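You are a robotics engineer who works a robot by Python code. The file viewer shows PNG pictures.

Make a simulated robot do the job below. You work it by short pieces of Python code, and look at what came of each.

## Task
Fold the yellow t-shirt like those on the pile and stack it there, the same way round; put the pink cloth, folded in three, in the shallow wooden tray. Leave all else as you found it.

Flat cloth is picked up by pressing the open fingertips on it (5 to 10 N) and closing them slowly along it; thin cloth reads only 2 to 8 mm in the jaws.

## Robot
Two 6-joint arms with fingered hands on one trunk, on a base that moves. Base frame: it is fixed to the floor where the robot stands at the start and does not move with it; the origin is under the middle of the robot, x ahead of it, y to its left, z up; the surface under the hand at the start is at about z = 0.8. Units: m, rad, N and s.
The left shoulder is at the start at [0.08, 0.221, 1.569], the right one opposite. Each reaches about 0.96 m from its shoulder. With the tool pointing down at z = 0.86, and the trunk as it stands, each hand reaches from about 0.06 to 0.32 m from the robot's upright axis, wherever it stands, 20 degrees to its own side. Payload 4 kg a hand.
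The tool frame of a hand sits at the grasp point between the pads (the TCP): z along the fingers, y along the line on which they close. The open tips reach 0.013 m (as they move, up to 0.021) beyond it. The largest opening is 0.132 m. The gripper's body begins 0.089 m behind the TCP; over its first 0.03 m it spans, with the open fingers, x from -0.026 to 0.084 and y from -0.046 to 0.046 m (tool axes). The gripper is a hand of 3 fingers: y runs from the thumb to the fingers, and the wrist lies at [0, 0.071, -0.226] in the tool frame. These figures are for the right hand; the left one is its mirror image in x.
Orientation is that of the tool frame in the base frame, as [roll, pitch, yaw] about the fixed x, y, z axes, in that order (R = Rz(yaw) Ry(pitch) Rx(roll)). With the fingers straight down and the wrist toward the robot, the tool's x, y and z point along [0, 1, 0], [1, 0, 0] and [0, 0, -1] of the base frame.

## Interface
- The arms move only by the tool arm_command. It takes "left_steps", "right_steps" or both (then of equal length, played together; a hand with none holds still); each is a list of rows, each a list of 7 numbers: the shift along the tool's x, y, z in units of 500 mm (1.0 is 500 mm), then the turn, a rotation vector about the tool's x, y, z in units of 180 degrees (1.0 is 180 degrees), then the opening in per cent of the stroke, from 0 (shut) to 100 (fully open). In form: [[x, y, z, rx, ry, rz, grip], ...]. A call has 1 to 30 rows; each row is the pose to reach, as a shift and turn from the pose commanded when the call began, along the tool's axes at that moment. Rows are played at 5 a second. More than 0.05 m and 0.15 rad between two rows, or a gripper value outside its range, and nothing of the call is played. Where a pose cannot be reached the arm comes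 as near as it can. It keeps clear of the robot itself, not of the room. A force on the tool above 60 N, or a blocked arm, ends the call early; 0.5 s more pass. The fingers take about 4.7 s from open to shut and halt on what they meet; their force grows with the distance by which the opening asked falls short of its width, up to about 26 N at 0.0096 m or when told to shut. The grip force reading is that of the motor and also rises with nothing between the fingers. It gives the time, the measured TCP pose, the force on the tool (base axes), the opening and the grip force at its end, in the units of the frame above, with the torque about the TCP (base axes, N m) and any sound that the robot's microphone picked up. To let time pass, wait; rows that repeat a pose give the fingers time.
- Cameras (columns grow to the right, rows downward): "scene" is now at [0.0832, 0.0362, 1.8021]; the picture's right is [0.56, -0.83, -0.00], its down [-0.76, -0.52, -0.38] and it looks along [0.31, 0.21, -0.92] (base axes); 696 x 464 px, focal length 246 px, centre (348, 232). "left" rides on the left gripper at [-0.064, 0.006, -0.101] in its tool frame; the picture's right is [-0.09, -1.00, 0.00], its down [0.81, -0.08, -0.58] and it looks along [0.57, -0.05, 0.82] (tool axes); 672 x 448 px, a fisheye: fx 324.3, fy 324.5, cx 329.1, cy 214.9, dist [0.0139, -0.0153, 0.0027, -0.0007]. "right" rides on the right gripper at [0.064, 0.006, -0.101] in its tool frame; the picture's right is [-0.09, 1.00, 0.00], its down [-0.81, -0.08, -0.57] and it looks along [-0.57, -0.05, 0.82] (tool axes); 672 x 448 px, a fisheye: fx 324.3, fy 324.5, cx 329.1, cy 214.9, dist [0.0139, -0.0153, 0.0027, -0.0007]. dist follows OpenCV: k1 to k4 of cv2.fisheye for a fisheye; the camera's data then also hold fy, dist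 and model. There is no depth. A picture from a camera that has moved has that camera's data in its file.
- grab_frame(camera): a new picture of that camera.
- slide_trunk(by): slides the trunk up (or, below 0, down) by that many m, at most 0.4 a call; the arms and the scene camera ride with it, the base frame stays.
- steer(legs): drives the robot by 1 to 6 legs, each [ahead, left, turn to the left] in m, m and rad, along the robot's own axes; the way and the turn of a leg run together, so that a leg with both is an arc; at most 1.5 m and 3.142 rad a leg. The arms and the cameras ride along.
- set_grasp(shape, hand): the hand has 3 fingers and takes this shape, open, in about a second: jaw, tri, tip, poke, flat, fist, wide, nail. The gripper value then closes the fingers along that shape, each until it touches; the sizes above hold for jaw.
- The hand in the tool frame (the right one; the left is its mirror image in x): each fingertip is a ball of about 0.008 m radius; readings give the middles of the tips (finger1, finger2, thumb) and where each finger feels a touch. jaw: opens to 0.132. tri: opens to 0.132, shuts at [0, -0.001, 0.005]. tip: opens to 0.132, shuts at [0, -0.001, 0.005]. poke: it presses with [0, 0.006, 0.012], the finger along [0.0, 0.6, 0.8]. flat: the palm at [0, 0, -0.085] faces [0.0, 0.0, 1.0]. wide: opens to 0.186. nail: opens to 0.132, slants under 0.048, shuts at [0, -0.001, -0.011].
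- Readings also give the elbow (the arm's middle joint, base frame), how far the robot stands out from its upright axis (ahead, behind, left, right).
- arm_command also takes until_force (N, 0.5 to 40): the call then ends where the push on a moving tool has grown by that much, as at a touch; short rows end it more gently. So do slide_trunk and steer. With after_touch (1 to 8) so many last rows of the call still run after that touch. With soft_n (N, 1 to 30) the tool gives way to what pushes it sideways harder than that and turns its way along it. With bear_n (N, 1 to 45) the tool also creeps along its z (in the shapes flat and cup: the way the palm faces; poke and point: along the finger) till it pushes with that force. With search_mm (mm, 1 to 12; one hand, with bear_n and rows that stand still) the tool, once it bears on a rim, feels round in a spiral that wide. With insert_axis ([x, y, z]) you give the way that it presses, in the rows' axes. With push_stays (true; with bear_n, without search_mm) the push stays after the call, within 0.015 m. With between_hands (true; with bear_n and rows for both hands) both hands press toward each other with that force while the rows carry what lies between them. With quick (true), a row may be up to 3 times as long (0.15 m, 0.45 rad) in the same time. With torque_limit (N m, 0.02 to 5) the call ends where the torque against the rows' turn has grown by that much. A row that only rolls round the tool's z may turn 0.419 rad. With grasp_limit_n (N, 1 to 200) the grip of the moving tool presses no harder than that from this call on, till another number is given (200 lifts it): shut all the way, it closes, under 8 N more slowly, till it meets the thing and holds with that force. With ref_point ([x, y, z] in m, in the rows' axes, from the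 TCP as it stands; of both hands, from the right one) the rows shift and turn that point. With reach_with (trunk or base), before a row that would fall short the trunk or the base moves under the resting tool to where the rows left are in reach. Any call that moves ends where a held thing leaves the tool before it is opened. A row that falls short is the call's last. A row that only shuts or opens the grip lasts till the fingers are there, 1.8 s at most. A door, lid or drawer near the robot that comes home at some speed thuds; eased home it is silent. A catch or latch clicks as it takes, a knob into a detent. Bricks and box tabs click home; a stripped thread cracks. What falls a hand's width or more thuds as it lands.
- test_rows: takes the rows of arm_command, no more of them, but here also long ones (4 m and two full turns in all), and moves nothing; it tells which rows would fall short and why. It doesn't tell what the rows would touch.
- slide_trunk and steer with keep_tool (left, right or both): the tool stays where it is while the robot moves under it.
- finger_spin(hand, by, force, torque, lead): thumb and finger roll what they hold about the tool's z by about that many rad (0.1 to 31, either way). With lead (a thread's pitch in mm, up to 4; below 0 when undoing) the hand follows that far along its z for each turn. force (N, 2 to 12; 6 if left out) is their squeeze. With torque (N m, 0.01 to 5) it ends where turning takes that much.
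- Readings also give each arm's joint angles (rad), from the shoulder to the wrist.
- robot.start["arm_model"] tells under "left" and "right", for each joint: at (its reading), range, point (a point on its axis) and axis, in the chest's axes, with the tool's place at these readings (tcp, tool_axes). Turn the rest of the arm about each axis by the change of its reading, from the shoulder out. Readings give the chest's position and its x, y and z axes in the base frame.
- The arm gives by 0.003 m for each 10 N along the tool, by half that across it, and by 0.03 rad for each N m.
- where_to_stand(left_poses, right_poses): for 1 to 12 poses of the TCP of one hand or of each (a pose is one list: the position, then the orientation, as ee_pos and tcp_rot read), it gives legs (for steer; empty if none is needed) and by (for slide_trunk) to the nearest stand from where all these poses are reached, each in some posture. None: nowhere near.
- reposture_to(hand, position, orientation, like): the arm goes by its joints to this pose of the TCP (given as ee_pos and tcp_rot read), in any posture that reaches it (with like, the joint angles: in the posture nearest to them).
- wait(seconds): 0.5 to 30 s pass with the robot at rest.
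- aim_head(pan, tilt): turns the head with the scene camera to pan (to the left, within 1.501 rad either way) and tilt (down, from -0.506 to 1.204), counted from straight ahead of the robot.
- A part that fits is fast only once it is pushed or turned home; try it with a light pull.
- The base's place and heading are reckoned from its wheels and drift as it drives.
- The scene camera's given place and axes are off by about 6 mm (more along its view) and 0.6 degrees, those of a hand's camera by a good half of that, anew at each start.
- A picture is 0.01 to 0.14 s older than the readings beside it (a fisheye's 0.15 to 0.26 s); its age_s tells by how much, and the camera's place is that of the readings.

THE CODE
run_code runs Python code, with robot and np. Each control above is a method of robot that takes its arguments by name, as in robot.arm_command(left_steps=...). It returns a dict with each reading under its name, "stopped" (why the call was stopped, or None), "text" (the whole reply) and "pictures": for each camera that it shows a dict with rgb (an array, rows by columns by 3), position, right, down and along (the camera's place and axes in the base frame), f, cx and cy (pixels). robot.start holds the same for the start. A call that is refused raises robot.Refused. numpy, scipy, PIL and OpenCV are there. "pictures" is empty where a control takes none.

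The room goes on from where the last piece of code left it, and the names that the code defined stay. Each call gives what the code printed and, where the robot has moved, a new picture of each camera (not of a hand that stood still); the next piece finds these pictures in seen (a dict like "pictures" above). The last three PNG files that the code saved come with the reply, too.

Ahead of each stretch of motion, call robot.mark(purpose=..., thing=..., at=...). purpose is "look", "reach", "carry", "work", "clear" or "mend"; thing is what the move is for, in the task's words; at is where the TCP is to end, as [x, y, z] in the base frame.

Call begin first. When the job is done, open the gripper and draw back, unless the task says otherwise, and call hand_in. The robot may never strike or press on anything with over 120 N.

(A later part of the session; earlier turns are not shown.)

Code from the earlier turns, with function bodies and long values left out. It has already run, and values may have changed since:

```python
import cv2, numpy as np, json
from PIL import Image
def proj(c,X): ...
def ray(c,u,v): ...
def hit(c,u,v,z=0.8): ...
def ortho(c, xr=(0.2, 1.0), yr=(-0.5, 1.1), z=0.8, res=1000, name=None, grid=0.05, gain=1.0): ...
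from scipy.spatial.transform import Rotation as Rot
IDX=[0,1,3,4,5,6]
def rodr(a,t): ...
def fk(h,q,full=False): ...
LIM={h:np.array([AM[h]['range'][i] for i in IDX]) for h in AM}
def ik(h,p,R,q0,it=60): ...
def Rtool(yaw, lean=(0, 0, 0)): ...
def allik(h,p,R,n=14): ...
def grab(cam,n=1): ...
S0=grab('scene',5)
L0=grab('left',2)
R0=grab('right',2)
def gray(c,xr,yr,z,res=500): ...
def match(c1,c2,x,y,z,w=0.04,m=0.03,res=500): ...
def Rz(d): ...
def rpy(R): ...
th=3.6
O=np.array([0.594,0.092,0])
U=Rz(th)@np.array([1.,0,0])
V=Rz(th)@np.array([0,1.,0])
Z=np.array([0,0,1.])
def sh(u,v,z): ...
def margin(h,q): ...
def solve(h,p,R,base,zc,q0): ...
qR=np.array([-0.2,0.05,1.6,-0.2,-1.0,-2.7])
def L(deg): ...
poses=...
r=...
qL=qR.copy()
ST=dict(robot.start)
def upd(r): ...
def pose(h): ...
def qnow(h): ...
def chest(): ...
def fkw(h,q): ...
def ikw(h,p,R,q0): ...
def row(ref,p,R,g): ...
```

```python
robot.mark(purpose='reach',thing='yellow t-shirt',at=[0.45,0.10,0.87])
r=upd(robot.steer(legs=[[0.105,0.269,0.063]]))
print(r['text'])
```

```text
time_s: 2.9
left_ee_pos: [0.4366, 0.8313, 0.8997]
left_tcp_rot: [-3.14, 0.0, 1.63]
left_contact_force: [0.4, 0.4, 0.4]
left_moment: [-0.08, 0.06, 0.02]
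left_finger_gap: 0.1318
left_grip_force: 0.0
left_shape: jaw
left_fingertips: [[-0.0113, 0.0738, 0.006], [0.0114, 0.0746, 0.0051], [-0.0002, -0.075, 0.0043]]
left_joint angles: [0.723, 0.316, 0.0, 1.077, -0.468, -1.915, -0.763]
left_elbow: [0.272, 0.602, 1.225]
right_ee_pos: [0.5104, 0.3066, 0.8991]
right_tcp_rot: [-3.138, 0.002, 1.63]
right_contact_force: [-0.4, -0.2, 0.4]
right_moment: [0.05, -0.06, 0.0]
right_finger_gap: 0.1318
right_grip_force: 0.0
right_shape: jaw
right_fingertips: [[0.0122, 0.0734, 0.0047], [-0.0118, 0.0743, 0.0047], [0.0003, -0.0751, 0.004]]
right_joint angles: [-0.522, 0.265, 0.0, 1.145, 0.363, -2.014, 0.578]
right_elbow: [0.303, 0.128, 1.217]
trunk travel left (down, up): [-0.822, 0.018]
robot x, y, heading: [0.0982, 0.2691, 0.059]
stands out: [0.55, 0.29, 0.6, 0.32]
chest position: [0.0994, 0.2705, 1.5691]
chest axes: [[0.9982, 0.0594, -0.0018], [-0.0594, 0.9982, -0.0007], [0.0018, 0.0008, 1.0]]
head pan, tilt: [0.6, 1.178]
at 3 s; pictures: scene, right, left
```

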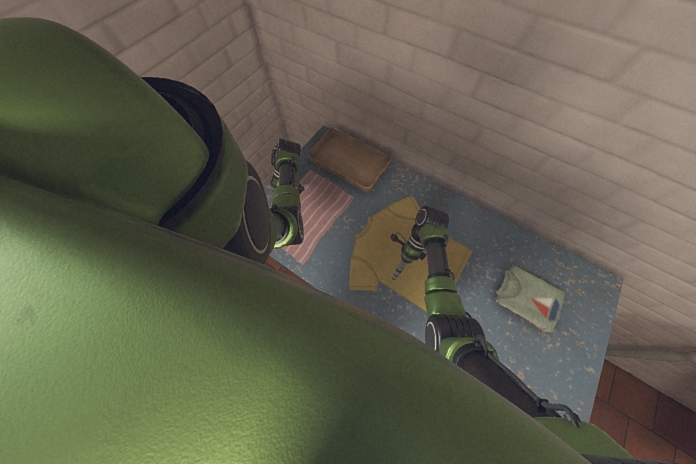

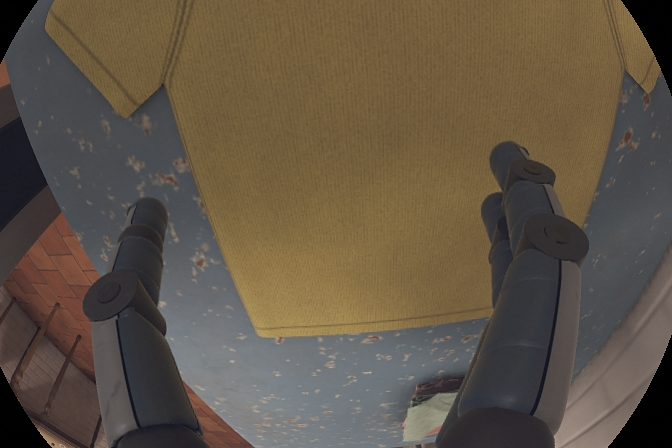

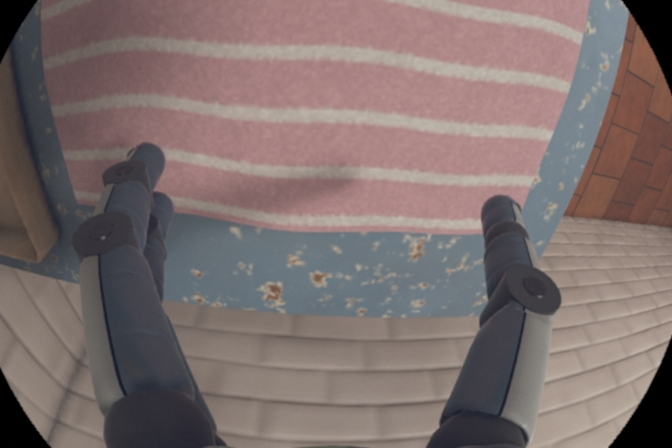

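```python
S1=grab('scene',5); R1=grab('right',2); L1=grab('left',2)
ortho(S1,xr=(0.2,1.0),yr=(-0.5,1.1),name='o1.png',gain=1.5);
ortho(R1,xr=(0.26,0.88),yr=(-0.05,0.5),z=0.803,res=1700,name='o2.png',gain=1.4);
ortho(S1,xr=(0.58,0.88),yr=(-0.35,0.05),z=0.832,res=3000,name='o3.png',gain=1.5);
for x,y in [(0.45,-0.41),(0.52,-0.33),(0.88,-0.28),(0.85,0.53),(0.9,0.1),(0.85,0.3)]: print((x,y),np.round(match(S0,S1,x,y,0.8),4))
```

```text
(0.45, -0.41) [ 0.001 -0.009  0.303]
(0.52, -0.33) [ 0.003 -0.005  0.88 ]
(0.88, -0.28) [ 0.004 -0.004  0.973]
(0.85, 0.53) [0.002 0.002 0.938]
(0.9, 0.1) [ 0.003 -0.001  0.707]
(0.85, 0.3) [-0.03   0.03   0.287]
at 3 s; pictures: o1.png, o2.png, o3.png
```

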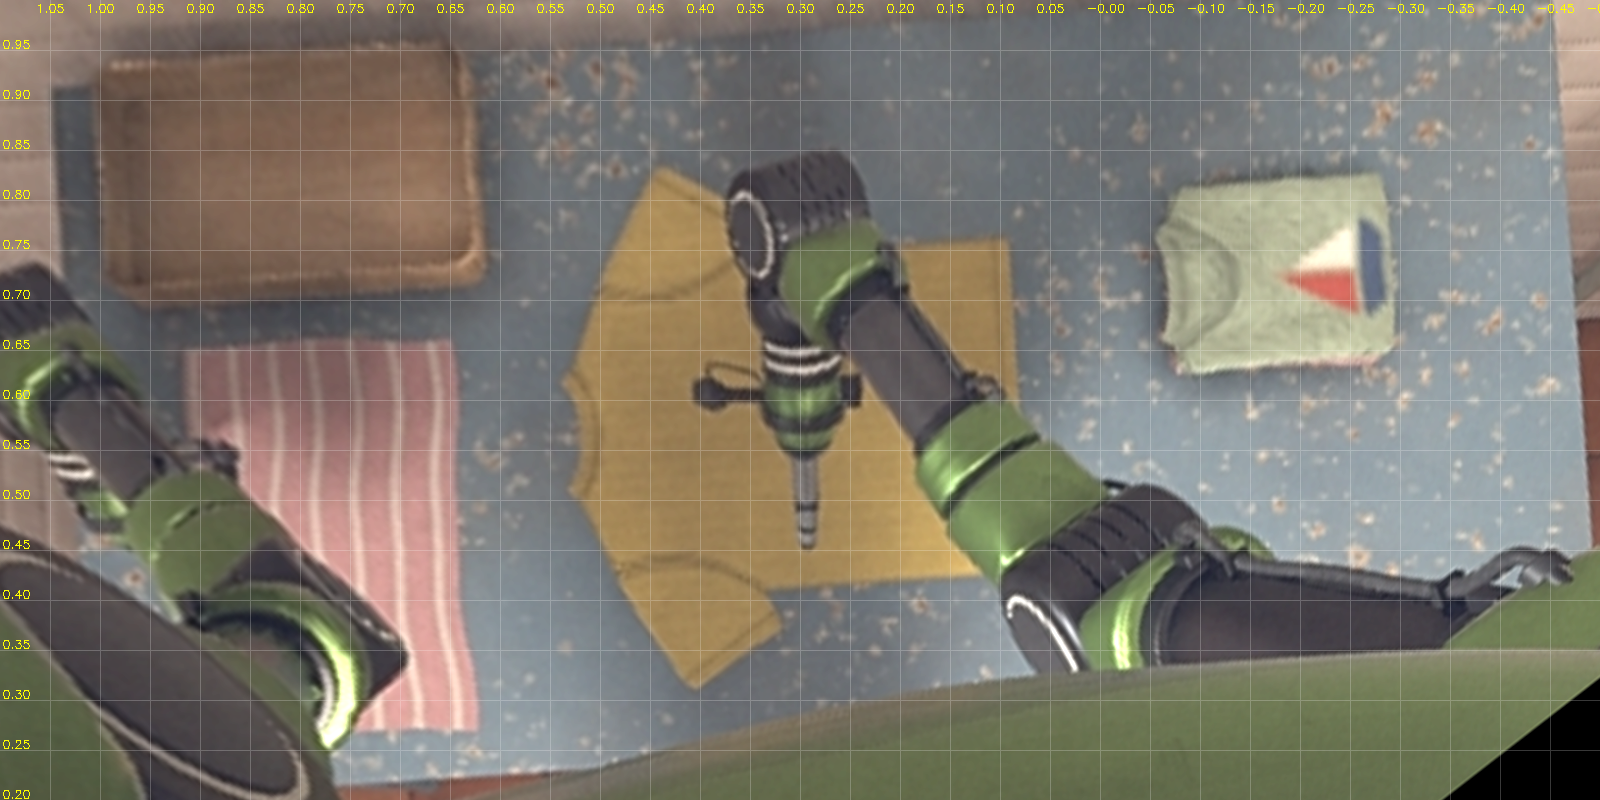

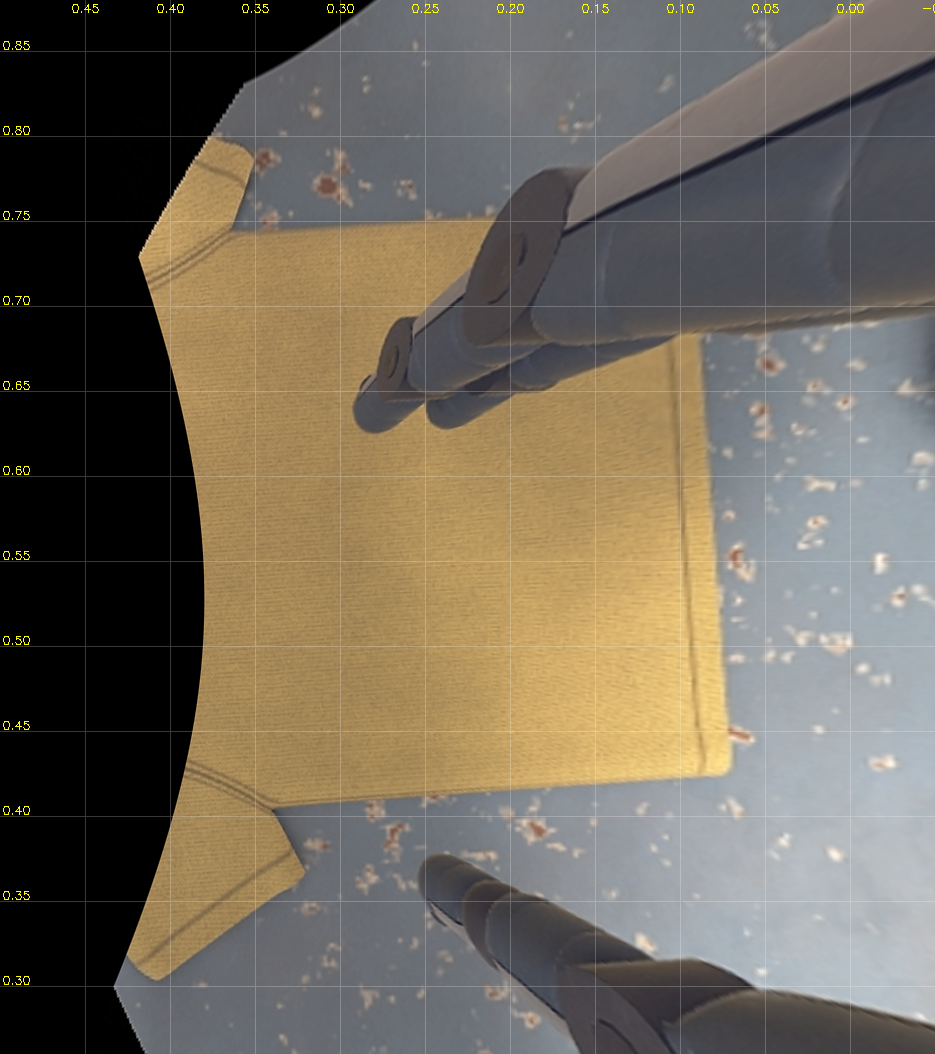

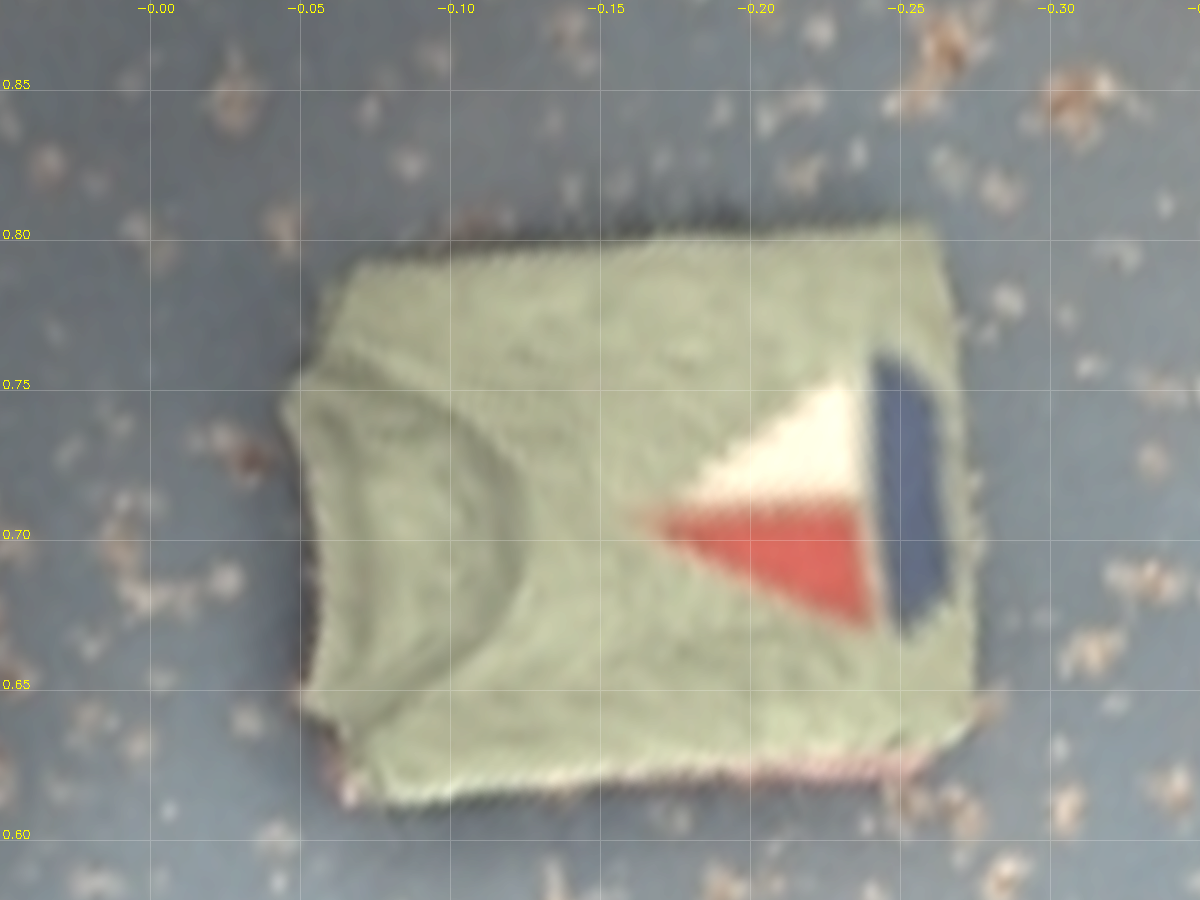

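```python
th=4.0; O=np.array([0.593,0.082,0]); U=Rz(th)@np.array([1.,0,0]); V=Rz(th)@np.array([0,1.,0])
def ease(n,a=0.25):
    # trapezoid speed profile, n samples ending at 1
    t=(np.arange(1,n+1))/n; vm=1/(1-a)
    return np.where(t<a,vm*t**2/(2*a),np.where(t>1-a,1-vm*(1-t)**2/(2*a),vm*(t-a/2)))
def steps_ok(path,h):
    p,R=pose(h); mp=mr=0
    for pp,RR,g in path:
        mp=max(mp,np.linalg.norm(pp-p)); mr=max(mr,Rot.from_matrix(RR@R.T).magnitude()); p,R=pp,RR
    return mp,mr
def jpath(h,p,R,g0,g1,qg,n,a=0.15,bump=0.0):
    q0=qnow(h); q1,e=ikw(h,p,R,qg); assert e<1e-3,(h,e,q1)
    p0,R0_=pose(h); dp0=p0-fkw(h,q0)[0]; out=[]
    for s in ease(n,a):
        pp,RR=fkw(h,q0+(q1-q0)*s); out.append((pp+dp0*(1-s)+Z*bump*np.sin(np.pi*s),RR,g0+(g1-g0)*s))
    return out
def rows(h,path,ref=None):
    ref=ref or pose(h); return [row(ref,*w) for w in path]
def play(paths,test=False,refs={},**kw):
    a={h+'_steps':rows(h,p,refs.get(h)) for h,p in paths.items()}
    if test: return robot.test_rows(**a)['text']
    return upd(robot.arm_command(**a,**kw))
def brief(r=None):
    print('t',ST['time_s'],'stopped',ST['stopped'],'chest',ST['chest position'],'base',ST['robot x, y, heading'])
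    for h in ('left','right'):
        print(h,ST[h+'_ee_pos'],ST[h+'_tcp_rot'],'F',ST[h+'_contact_force'],'gap',ST[h+'_finger_gap'],'gf',ST[h+'_grip_force'],'q',qnow(h),'\n    tips',ST[h+'_fingertips'])
G0=28
dL=np.cos(np.radians(25))*U+np.sin(np.radians(25))*V
pL=sh(-0.246,0.313,0)+dL*0.032; RL=Rtool(th-155)
pR=sh(-0.168+0.029,0.024,0); RR_=Rtool(th+176)
paths={'left':jpath('left',pL+Z*0.975,RL,100,G0,qR,28),'right':jpath('right',pR+Z*0.975,RR_,100,G0,qR,28)}
for h in paths:
    print(h,steps_ok(paths[h],h)); print(np.array([w[0] for w in paths[h]])[::3])
print(play(paths,test=True))
```

```text
left (np.float64(0.028456596853066018), 0.1142428990839477)
[[0.439 0.828 0.899]
 [0.466 0.784 0.894]
 [0.495 0.706 0.889]
 [0.504 0.628 0.89 ]
 [0.494 0.558 0.895]
 [0.471 0.497 0.906]
 [0.438 0.451 0.921]
 [0.401 0.417 0.941]
 [0.366 0.398 0.965]
 [0.354 0.393 0.975]]
right (np.float64(0.021804469963001845), 0.15326879585665198)
[[0.511 0.307 0.898]
 [0.522 0.315 0.893]
 [0.53  0.323 0.897]
 [0.525 0.32  0.91 ]
 [0.507 0.305 0.924]
 [0.484 0.276 0.933]
 [0.463 0.233 0.938]
 [0.451 0.178 0.946]
 [0.45  0.119 0.964]
 [0.452 0.096 0.975]]
every row is in reach
left fingertips at the last pose, as now bent (base frame): [[0.283, 0.367, 0.97], [0.294, 0.346, 0.97], [0.419, 0.429, 0.971]]
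right fingertips at the last pose, as now bent (base frame): [[0.378, 0.084, 0.97], [0.378, 0.108, 0.97], [0.527, 0.096, 0.971]]
at 3 s; pictures: scene
```

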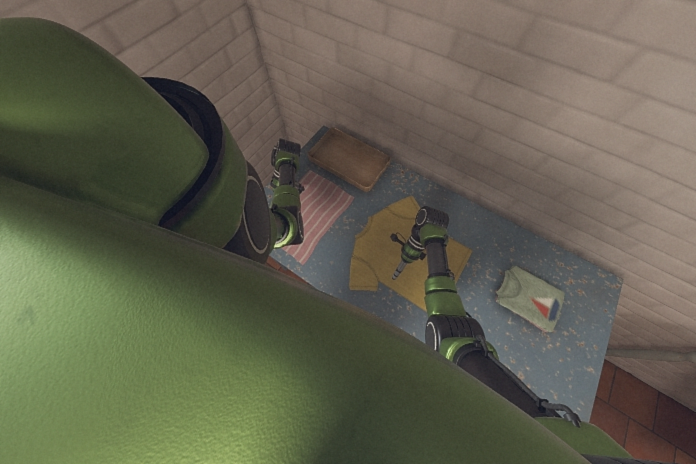

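```python
paths={'left':jpath('left',pL+Z*0.975,RL,100,G0,qR,30,bump=0.015),'right':jpath('right',pR+Z*0.975,RR_,100,G0,qR,30,bump=0.015)}
print([steps_ok(paths[h],h) for h in paths])
robot.mark(purpose='reach',thing='yellow t-shirt',at=list(pR+Z*0.855))
r=play(paths); brief()
if r['stopped'] is None:
    r=upd(robot.slide_trunk(by=-0.12)); brief()
```

```text
[(np.float64(0.026266875261998304), 0.10662677918620075), (np.float64(0.019703980701200458), 0.14313126016220773)]
t 9.4 stopped None chest [0.0972, 0.2693, 1.5691] base [0.0982, 0.269, 0.059]
left [0.3536, 0.3917, 0.9754] [-3.142, -0.003, -1.065] F [0.2, 0.2, 0.4] gap 0.0371 gf 0.1 q [-0.878 -0.529  2.136 -0.679 -1.44  -1.784] 
    tips [[-0.0117, 0.027, 0.0058], [0.0114, 0.0267, 0.0056], [0.0002, -0.0282, 0.0038]]
right [0.4524, 0.0962, 0.9753] [-3.14, -0.002, -1.569] F [-0.2, 0.2, 0.7] gap 0.0363 gf 0.1 q [-0.161 -0.503  2.122 -0.176 -0.937 -2.868] 
    tips [[0.0115, 0.0269, 0.0051], [-0.0126, 0.0267, 0.0043], [0.0001, -0.0284, 0.004]]
t 11.6 stopped None chest [0.097, 0.2693, 1.4487] base [0.0982, 0.269, 0.059]
left [0.3538, 0.3923, 0.8554] [-3.142, -0.003, -1.066] F [-0.4, 0.6, 1.1] gap 0.0371 gf 0.1 q [-0.874 -0.529  2.138 -0.679 -1.438 -1.787] 
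    tips [[-0.0117, 0.027, 0.0058], [0.0114, 0.0267, 0.0056], [0.0002, -0.0282, 0.0038]]
right [0.4521, 0.0961, 0.8554] [-3.14, 0.0, -1.571] F [0.0, -0.7, 1.2] gap 0.0363 gf 0.1 q [-0.161 -0.504  2.124 -0.175 -0.939 -2.869] 
    tips [[0.0115, 0.0269, 0.0051], [-0.0126, 0.0267, 0.0043], [0.0001, -0.0284, 0.004]]
at 12 s; pictures: scene, right, left
```

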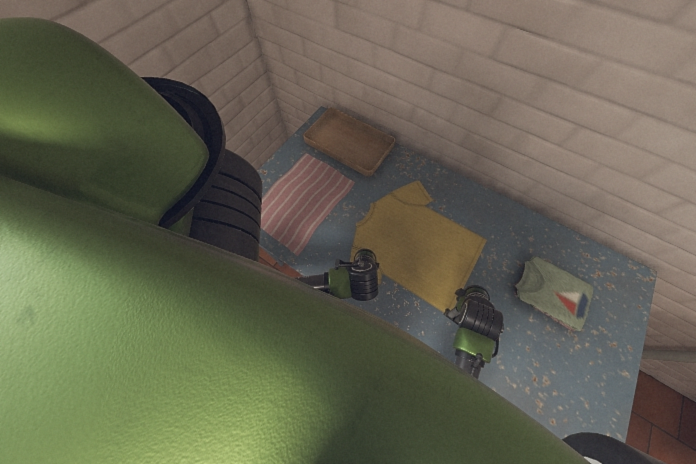

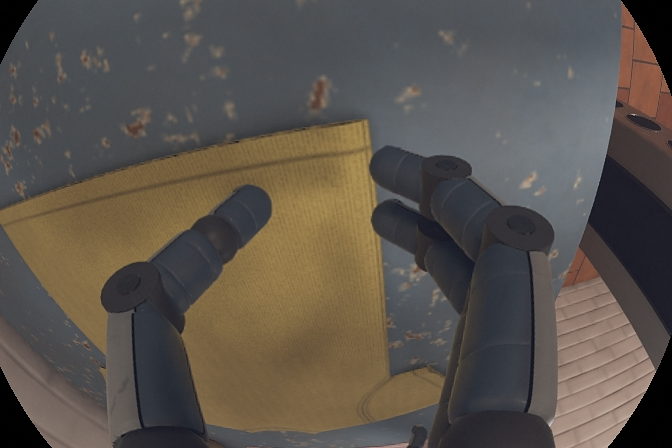

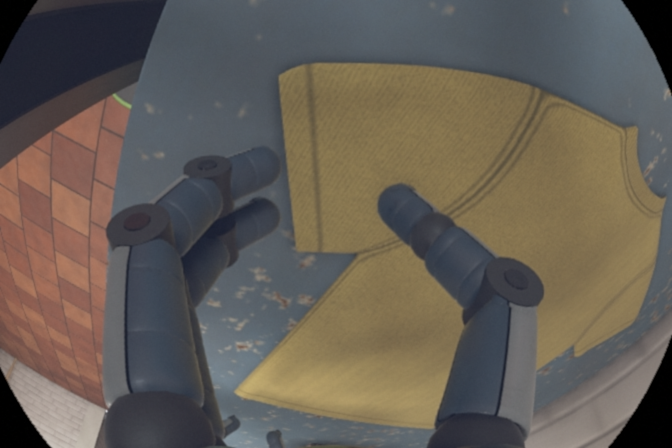

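```python
def tipsw(h):
    p,R=pose(h); return np.array([p+R@np.array(t) for t in ST[h+'_fingertips']])
def show(c,xr,yr,z,res,name,pts=(),gain=1.4,grid=0.05):
    o=ortho(c,xr,yr,z,res,gain=gain,grid=grid).copy()
    for p in pts: cv2.circle(o,(int((yr[1]-p[1])*res),int((xr[1]-p[0])*res)),max(2,int(0.004*res)),(255,0,0),1)
    if name: Image.fromarray(o).save(name)
    return o
S2=grab('scene',5); R2=grab('right',1); L2=grab('left',1)
a=show(L2,(0.28,0.5),(0.28,0.5),0.803,3000,None,tipsw('left'),grid=0.02); b=show(R2,(0.38,0.6),(0.02,0.24),0.803,3000,None,tipsw('right'),grid=0.02)
Image.fromarray(np.hstack([a,b])).save('o1.png')
show(S2,(0.2,1.0),(-0.5,1.1),0.803,1000,'o2.png');
for h,c in (('left',L2),('right',R2)): print(h,proj(c,tipsw(h)))
```

```text
left [[256.017 158.895]
 [258.103 210.58 ]
 [397.551 200.387]]
right [[400.81  163.068]
 [399.092 217.465]
 [258.613 202.098]]
at 12 s; pictures: o1.png, o2.png
```

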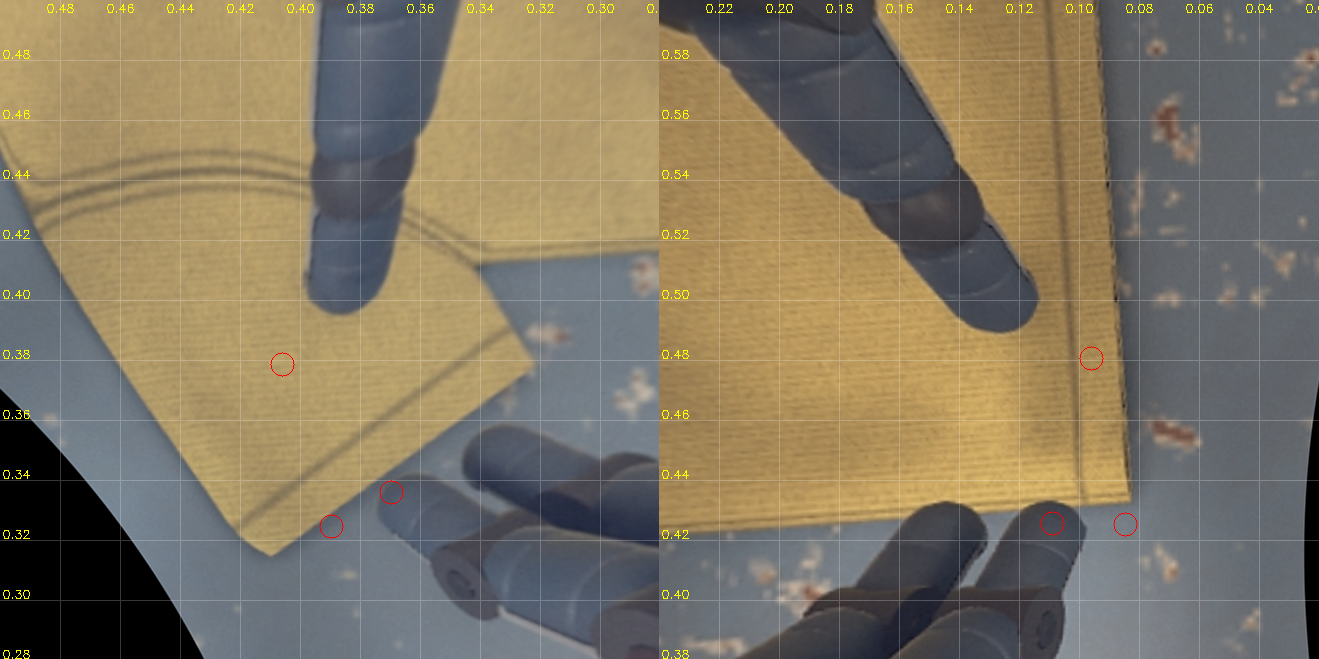

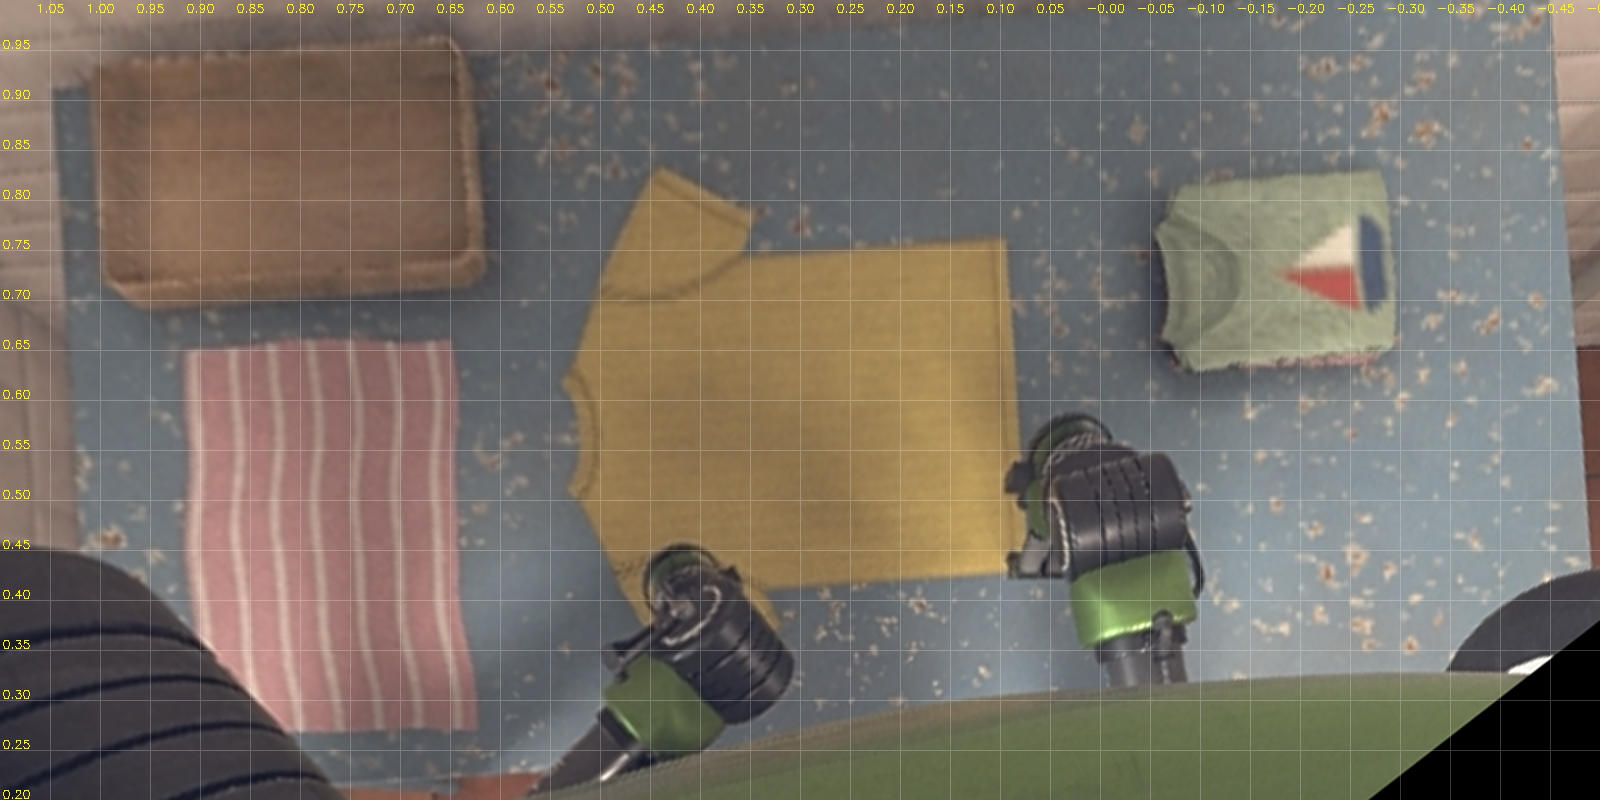

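```python
def fix(c,h):
    c=dict(c); d={'right':(0.0033,-0.0005),'left':(-0.0013,-0.0017)}[h]
    c['position']=np.array(c['position'])+d[0]*np.array(c['right'])+d[1]*np.array(c['down']); return c
th=3.7; O=np.array([0.5945,0.087,0]); U=Rz(th)@np.array([1.,0,0]); V=Rz(th)@np.array([0,1.,0])
def lin(h,p,R,g0,g1,n,a=0.3,start=None):
    p0,R0_=start or pose(h); rv=Rot.from_matrix(R@R0_.T).as_rotvec()
    return [(p0+(p-p0)*s,Rot.from_rotvec(rv*s).as_matrix()@R0_,g0+(g1-g0)*s) for s in ease(n,a)]
def pinch_rows(g0,side,still=5,n=8,hold=2,gap1=0.004):
    # side: -1 keeps the thumb in place, +1 keeps the fingers in place, 0 neither
    out=[[0,0,0,0,0,0,g0]]*still; tot=(g0*0.00132-gap1)/2
    for k in range(1,n+1):
        g=g0*(1-k/n); s=min(tot,(g0-g)*0.00066)
        out.append([0,side*s/0.5,0,0,0,0,g])
    return out+[out[-1]]*hold
pL=np.array([0.3538,0.3923,0])+dL*0.007; pR=np.array([0.459,0.101,0])
robot.mark(purpose='reach',thing='yellow t-shirt',at=list(pR+Z*0.815))
r=play({'left':lin('left',pL+Z*0.821,RL,G0,G0,4),'right':lin('right',pR+Z*0.821,RR_,G0,G0,4)}); brief()
if r['stopped'] is None:
    r=upd(robot.arm_command(left_steps=pinch_rows(G0,-1),right_steps=pinch_rows(G0,-1),bear_n=7)); print(r['text'])
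```

```text
t 12.7 stopped None chest [0.0973, 0.2693, 1.4487] base [0.0982, 0.269, 0.059]
left [0.36, 0.3956, 0.8212] [-3.142, -0.002, -1.066] F [-0.2, 0.5, 0.5] gap 0.0371 gf 0.1 q [-0.84  -0.513  2.03  -0.684 -1.344 -1.756] 
    tips [[-0.0117, 0.027, 0.0058], [0.0114, 0.0267, 0.0056], [0.0002, -0.0282, 0.0038]]
right [0.4591, 0.1009, 0.8209] [-3.14, 0.0, -1.571] F [-0.8, 0.0, 0.9] gap 0.0363 gf 0.0 q [-0.176 -0.471  2.005 -0.201 -0.857 -2.829] 
    tips [[0.0115, 0.0269, 0.0051], [-0.0126, 0.0267, 0.0043], [0.0001, -0.0284, 0.004]]
time_s: 15.9
left_ee_pos: [0.3734, 0.4028, 0.8139]
left_tcp_rot: [3.14, -0.003, -1.066]
left_contact_force: [-1.3, -1.4, 6.5]
left_mean force: [-1.37, -1.44, 6.48]
left_moment: [0.04, 0.08, 0.04]
left_finger_gap: 0.0086
left_grip_force: 25.9
left_shape: jaw
left_fingertips: [[-0.0123, 0.0068, 0.0041], [0.0125, 0.0063, 0.0029], [0.0001, -0.0049, -0.0007]]
left_joint angles: [-0.757, -0.494, 0.0, 1.997, -0.674, -1.283, -1.812]
left_elbow: [0.053, 0.587, 1.101]
right_ee_pos: [0.4746, 0.1008, 0.8124]
right_tcp_rot: [-3.14, -0.002, -1.571]
right_contact_force: [-3.2, -0.5, 8.4]
right_mean force: [-3.2, -0.49, 8.26]
right_moment: [0.04, -0.09, 0.01]
right_finger_gap: 0.0105
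right_grip_force: 26.3
right_shape: jaw
right_fingertips: [[0.0124, 0.0086, 0.0021], [-0.0118, 0.0074, 0.0033], [0.0001, -0.0038, -0.0006]]
right_joint angles: [-0.159, -0.426, 0.0, 1.95, -0.19, -0.846, -2.847]
right_elbow: [0.072, 0.027, 1.092]
left joints allow a turn about the tool's z of: [0.698, -1.047]
right joints allow a turn about the tool's z of: [1.92, 0.0]
trunk travel left (down, up): [-0.702, 0.138]
robot x, y, heading: [0.0982, 0.269, 0.059]
stands out: [0.42, 0.29, 0.4, 0.3]
chest position: [0.0957, 0.2692, 1.4487]
chest axes: [[0.9982, 0.0594, 0.0007], [-0.0594, 0.9982, -0.0001], [-0.0007, 0.0001, 1.0]]
head pan, tilt: [0.6, 1.178]
at 16 s; pictures: scene, right, left
```

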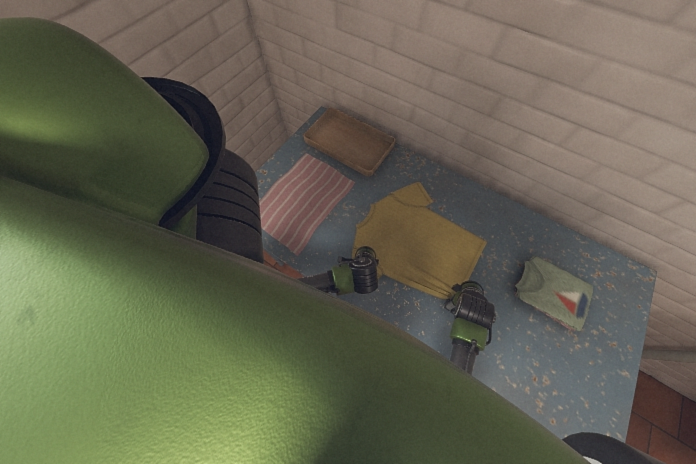

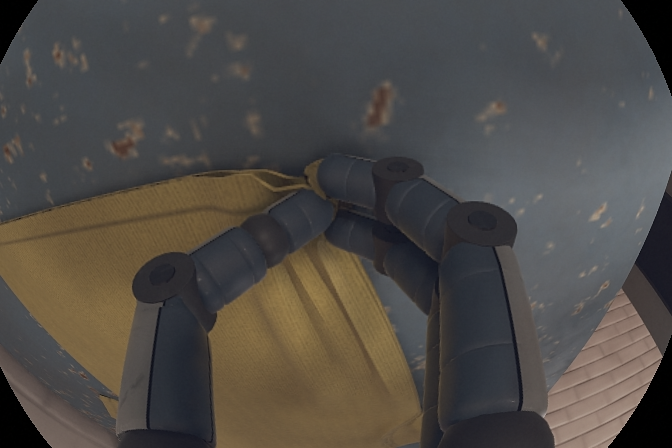

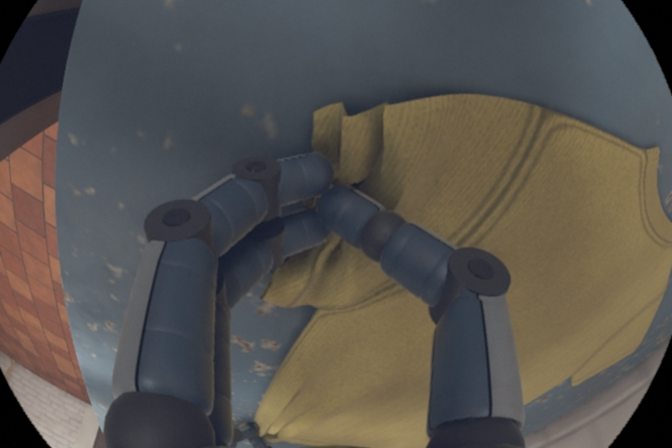

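```python
def zoom(c,x0,y0,x1,y1,k=3,gain=1.5):
    return np.clip(cv2.resize(c['rgb'][y0:y1,x0:x1],None,fx=k,fy=k,interpolation=cv2.INTER_CUBIC).astype(float)*gain,0,255).astype(np.uint8)
def both(name='z.png',box=(200,80,460,340),k=3):
    l=grab('left',2); r=grab('right',2)
    Image.fromarray(np.hstack([zoom(l,*box,k),zoom(r,*box,k)])).save(name); return l,r
both();
```

```text
at 16 s; pictures: z.png
```

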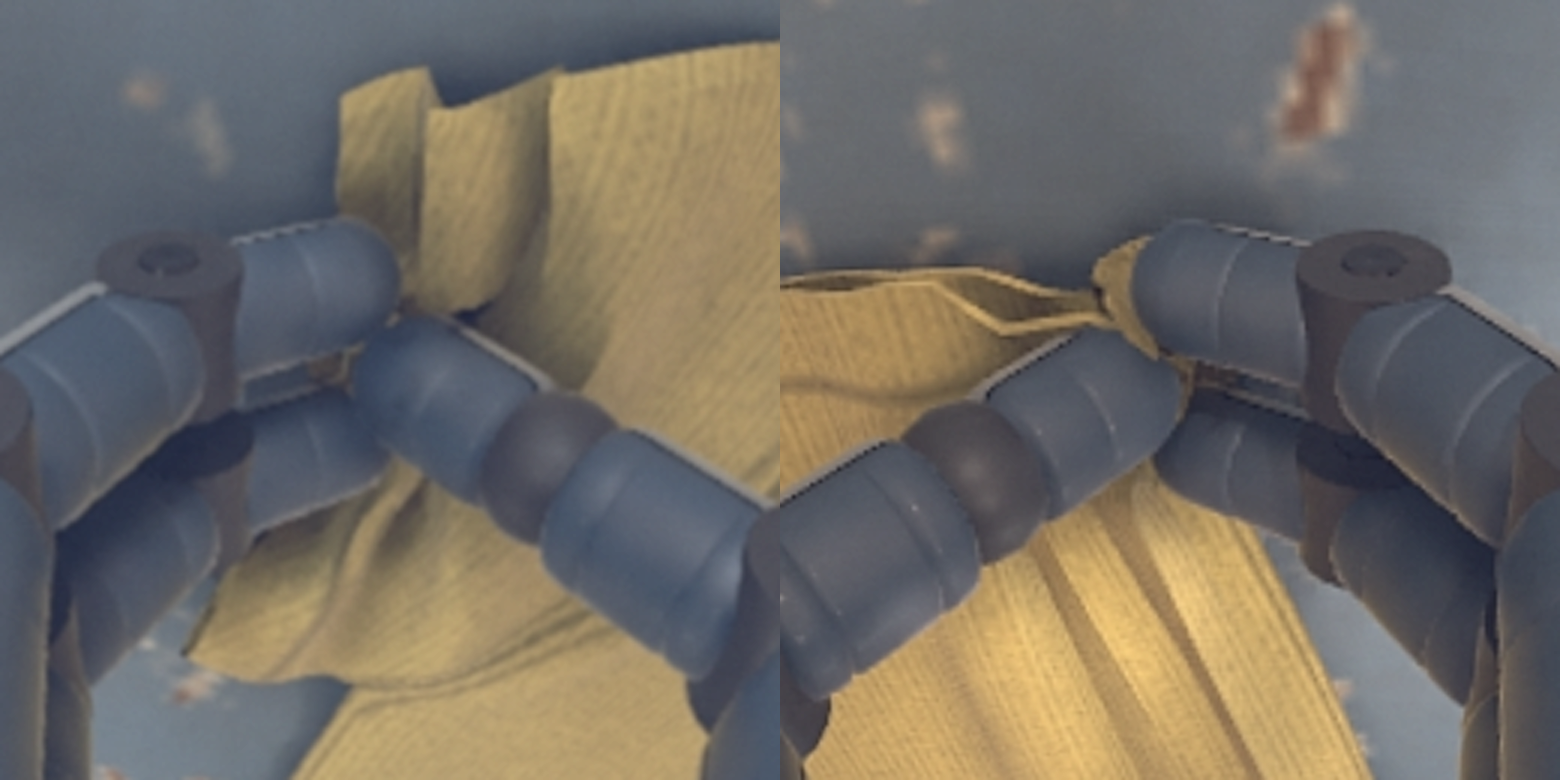

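```python
def uv(p): d=np.asarray(p)-O; return np.array([d@U,d@V,p[2]])
def arc(h,p1,R1,hgt,n,a=0.25,g=0,rot_from=0.1):
    p0,R0_=pose(h); rv=Rot.from_matrix(R1@R0_.T).as_rotvec(); out=[]
    for s in ease(n,a):
        f=np.pi*s; w=0.75*(1-np.cos(f))/2+0.25*s
        t=np.clip((s-rot_from)/(1-rot_from),0,1)
        out.append((p0+(p1-p0)*w+Z*(hgt*np.sin(f)+0.002*(1-s)),Rot.from_rotvec(rv*t).as_matrix()@R0_,g))
    return out
print(uv(pose('left')[0]),uv(pose('right')[0]))
paths={'left':arc('left',sh(0.024,0.329,0.835),Rtool(th-180,L(20)),0.078,16),'right':arc('right',sh(-0.056,0.0215,0.829),Rtool(th+174,L(20)),0.022,16)}
print([steps_ok(paths[h],h) for h in paths]); t=play(paths,test=True); print(t)
if t.startswith('every'):
    robot.mark(purpose='work',thing='yellow t-shirt',at=list(paths['left'][-1][0]))
    r=play(paths); brief()
```

```text
[-0.2    0.329  0.814] [-0.119  0.022  0.812]
[(np.float64(0.026902824344608157), 0.05180537626487984), (np.float64(0.007988284118805566), 0.03266068133538142)]
every row is in reach
left fingertips at the last pose, as now bent (base frame): [[0.589, 0.43, 0.832], [0.592, 0.406, 0.831], [0.603, 0.419, 0.832]]
right fingertips at the last pose, as now bent (base frame): [[0.529, 0.093, 0.828], [0.531, 0.117, 0.826], [0.542, 0.105, 0.827]]
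t 20.4 stopped None chest [0.0995, 0.2691, 1.4487] base [0.0982, 0.269, 0.059]
left [0.5983, 0.4184, 0.8321] [2.798, 0.003, -1.499] F [0.8, -0.7, 0.9] gap 0.0066 gf 26.2 q [-0.23   0.182  1.449 -0.091 -1.286 -2.889] 
    tips [[-0.0123, 0.0068, 0.0041], [0.0121, 0.005, 0.0023], [0.0001, -0.004, -0.0003]]
right [0.5382, 0.1051, 0.8272] [2.796, -0.035, -1.6] F [0.7, -0.5, 1.5] gap 0.0074 gf 26.0 q [-0.106 -0.054  1.712 -0.103 -1.318 -2.944] 
    tips [[0.0116, 0.0069, 0.0033], [-0.0118, 0.0072, 0.0033], [0.0001, -0.0038, -0.0006]]
at 20 s; pictures: scene, right, left
```

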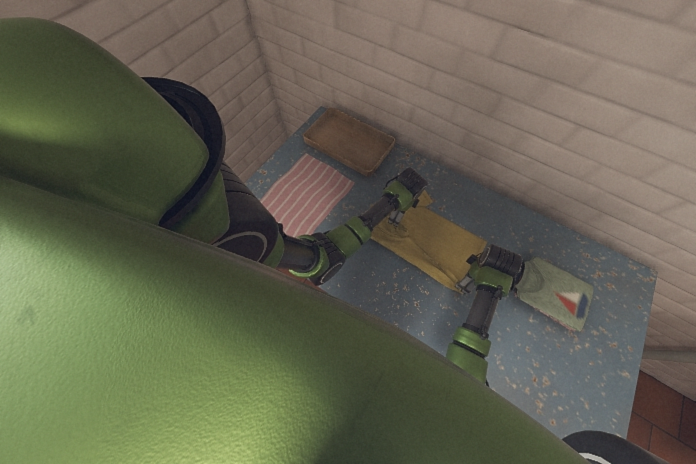

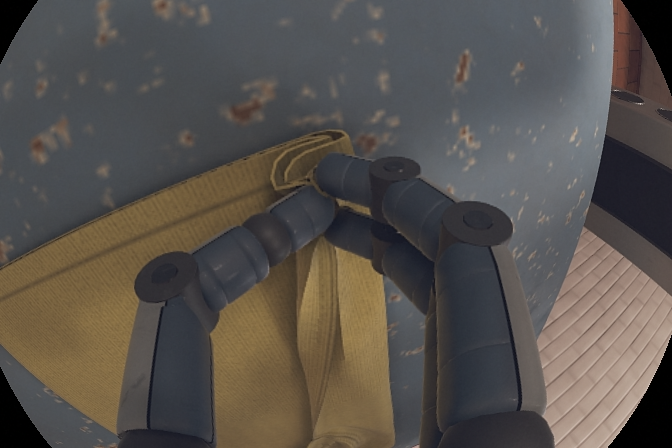

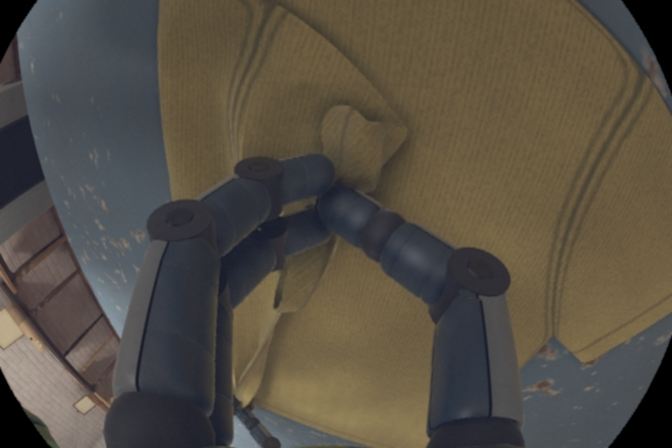

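```python
l,r_=both(box=(170,60,470,448),k=2.6)
S3=grab('scene',4)
guide=[sh(u,v,0) for u in (-0.089,0,0.089) for v in np.arange(0,0.46,0.05)]
a=show(S3,(0.4,0.86),(0.0,0.6),0.805,1600,'o1.png',guide)
a=show(fix(l,'left'),(0.42,0.72),(0.25,0.55),0.805,2400,None,guide); b=show(fix(r_,'right'),(0.42,0.72),(0.04,0.34),0.805,2400,None,guide)
Image.fromarray(np.hstack([a,b])).save('o2.png')
```

```text
at 20 s; pictures: z.png, o1.png, o2.png
```

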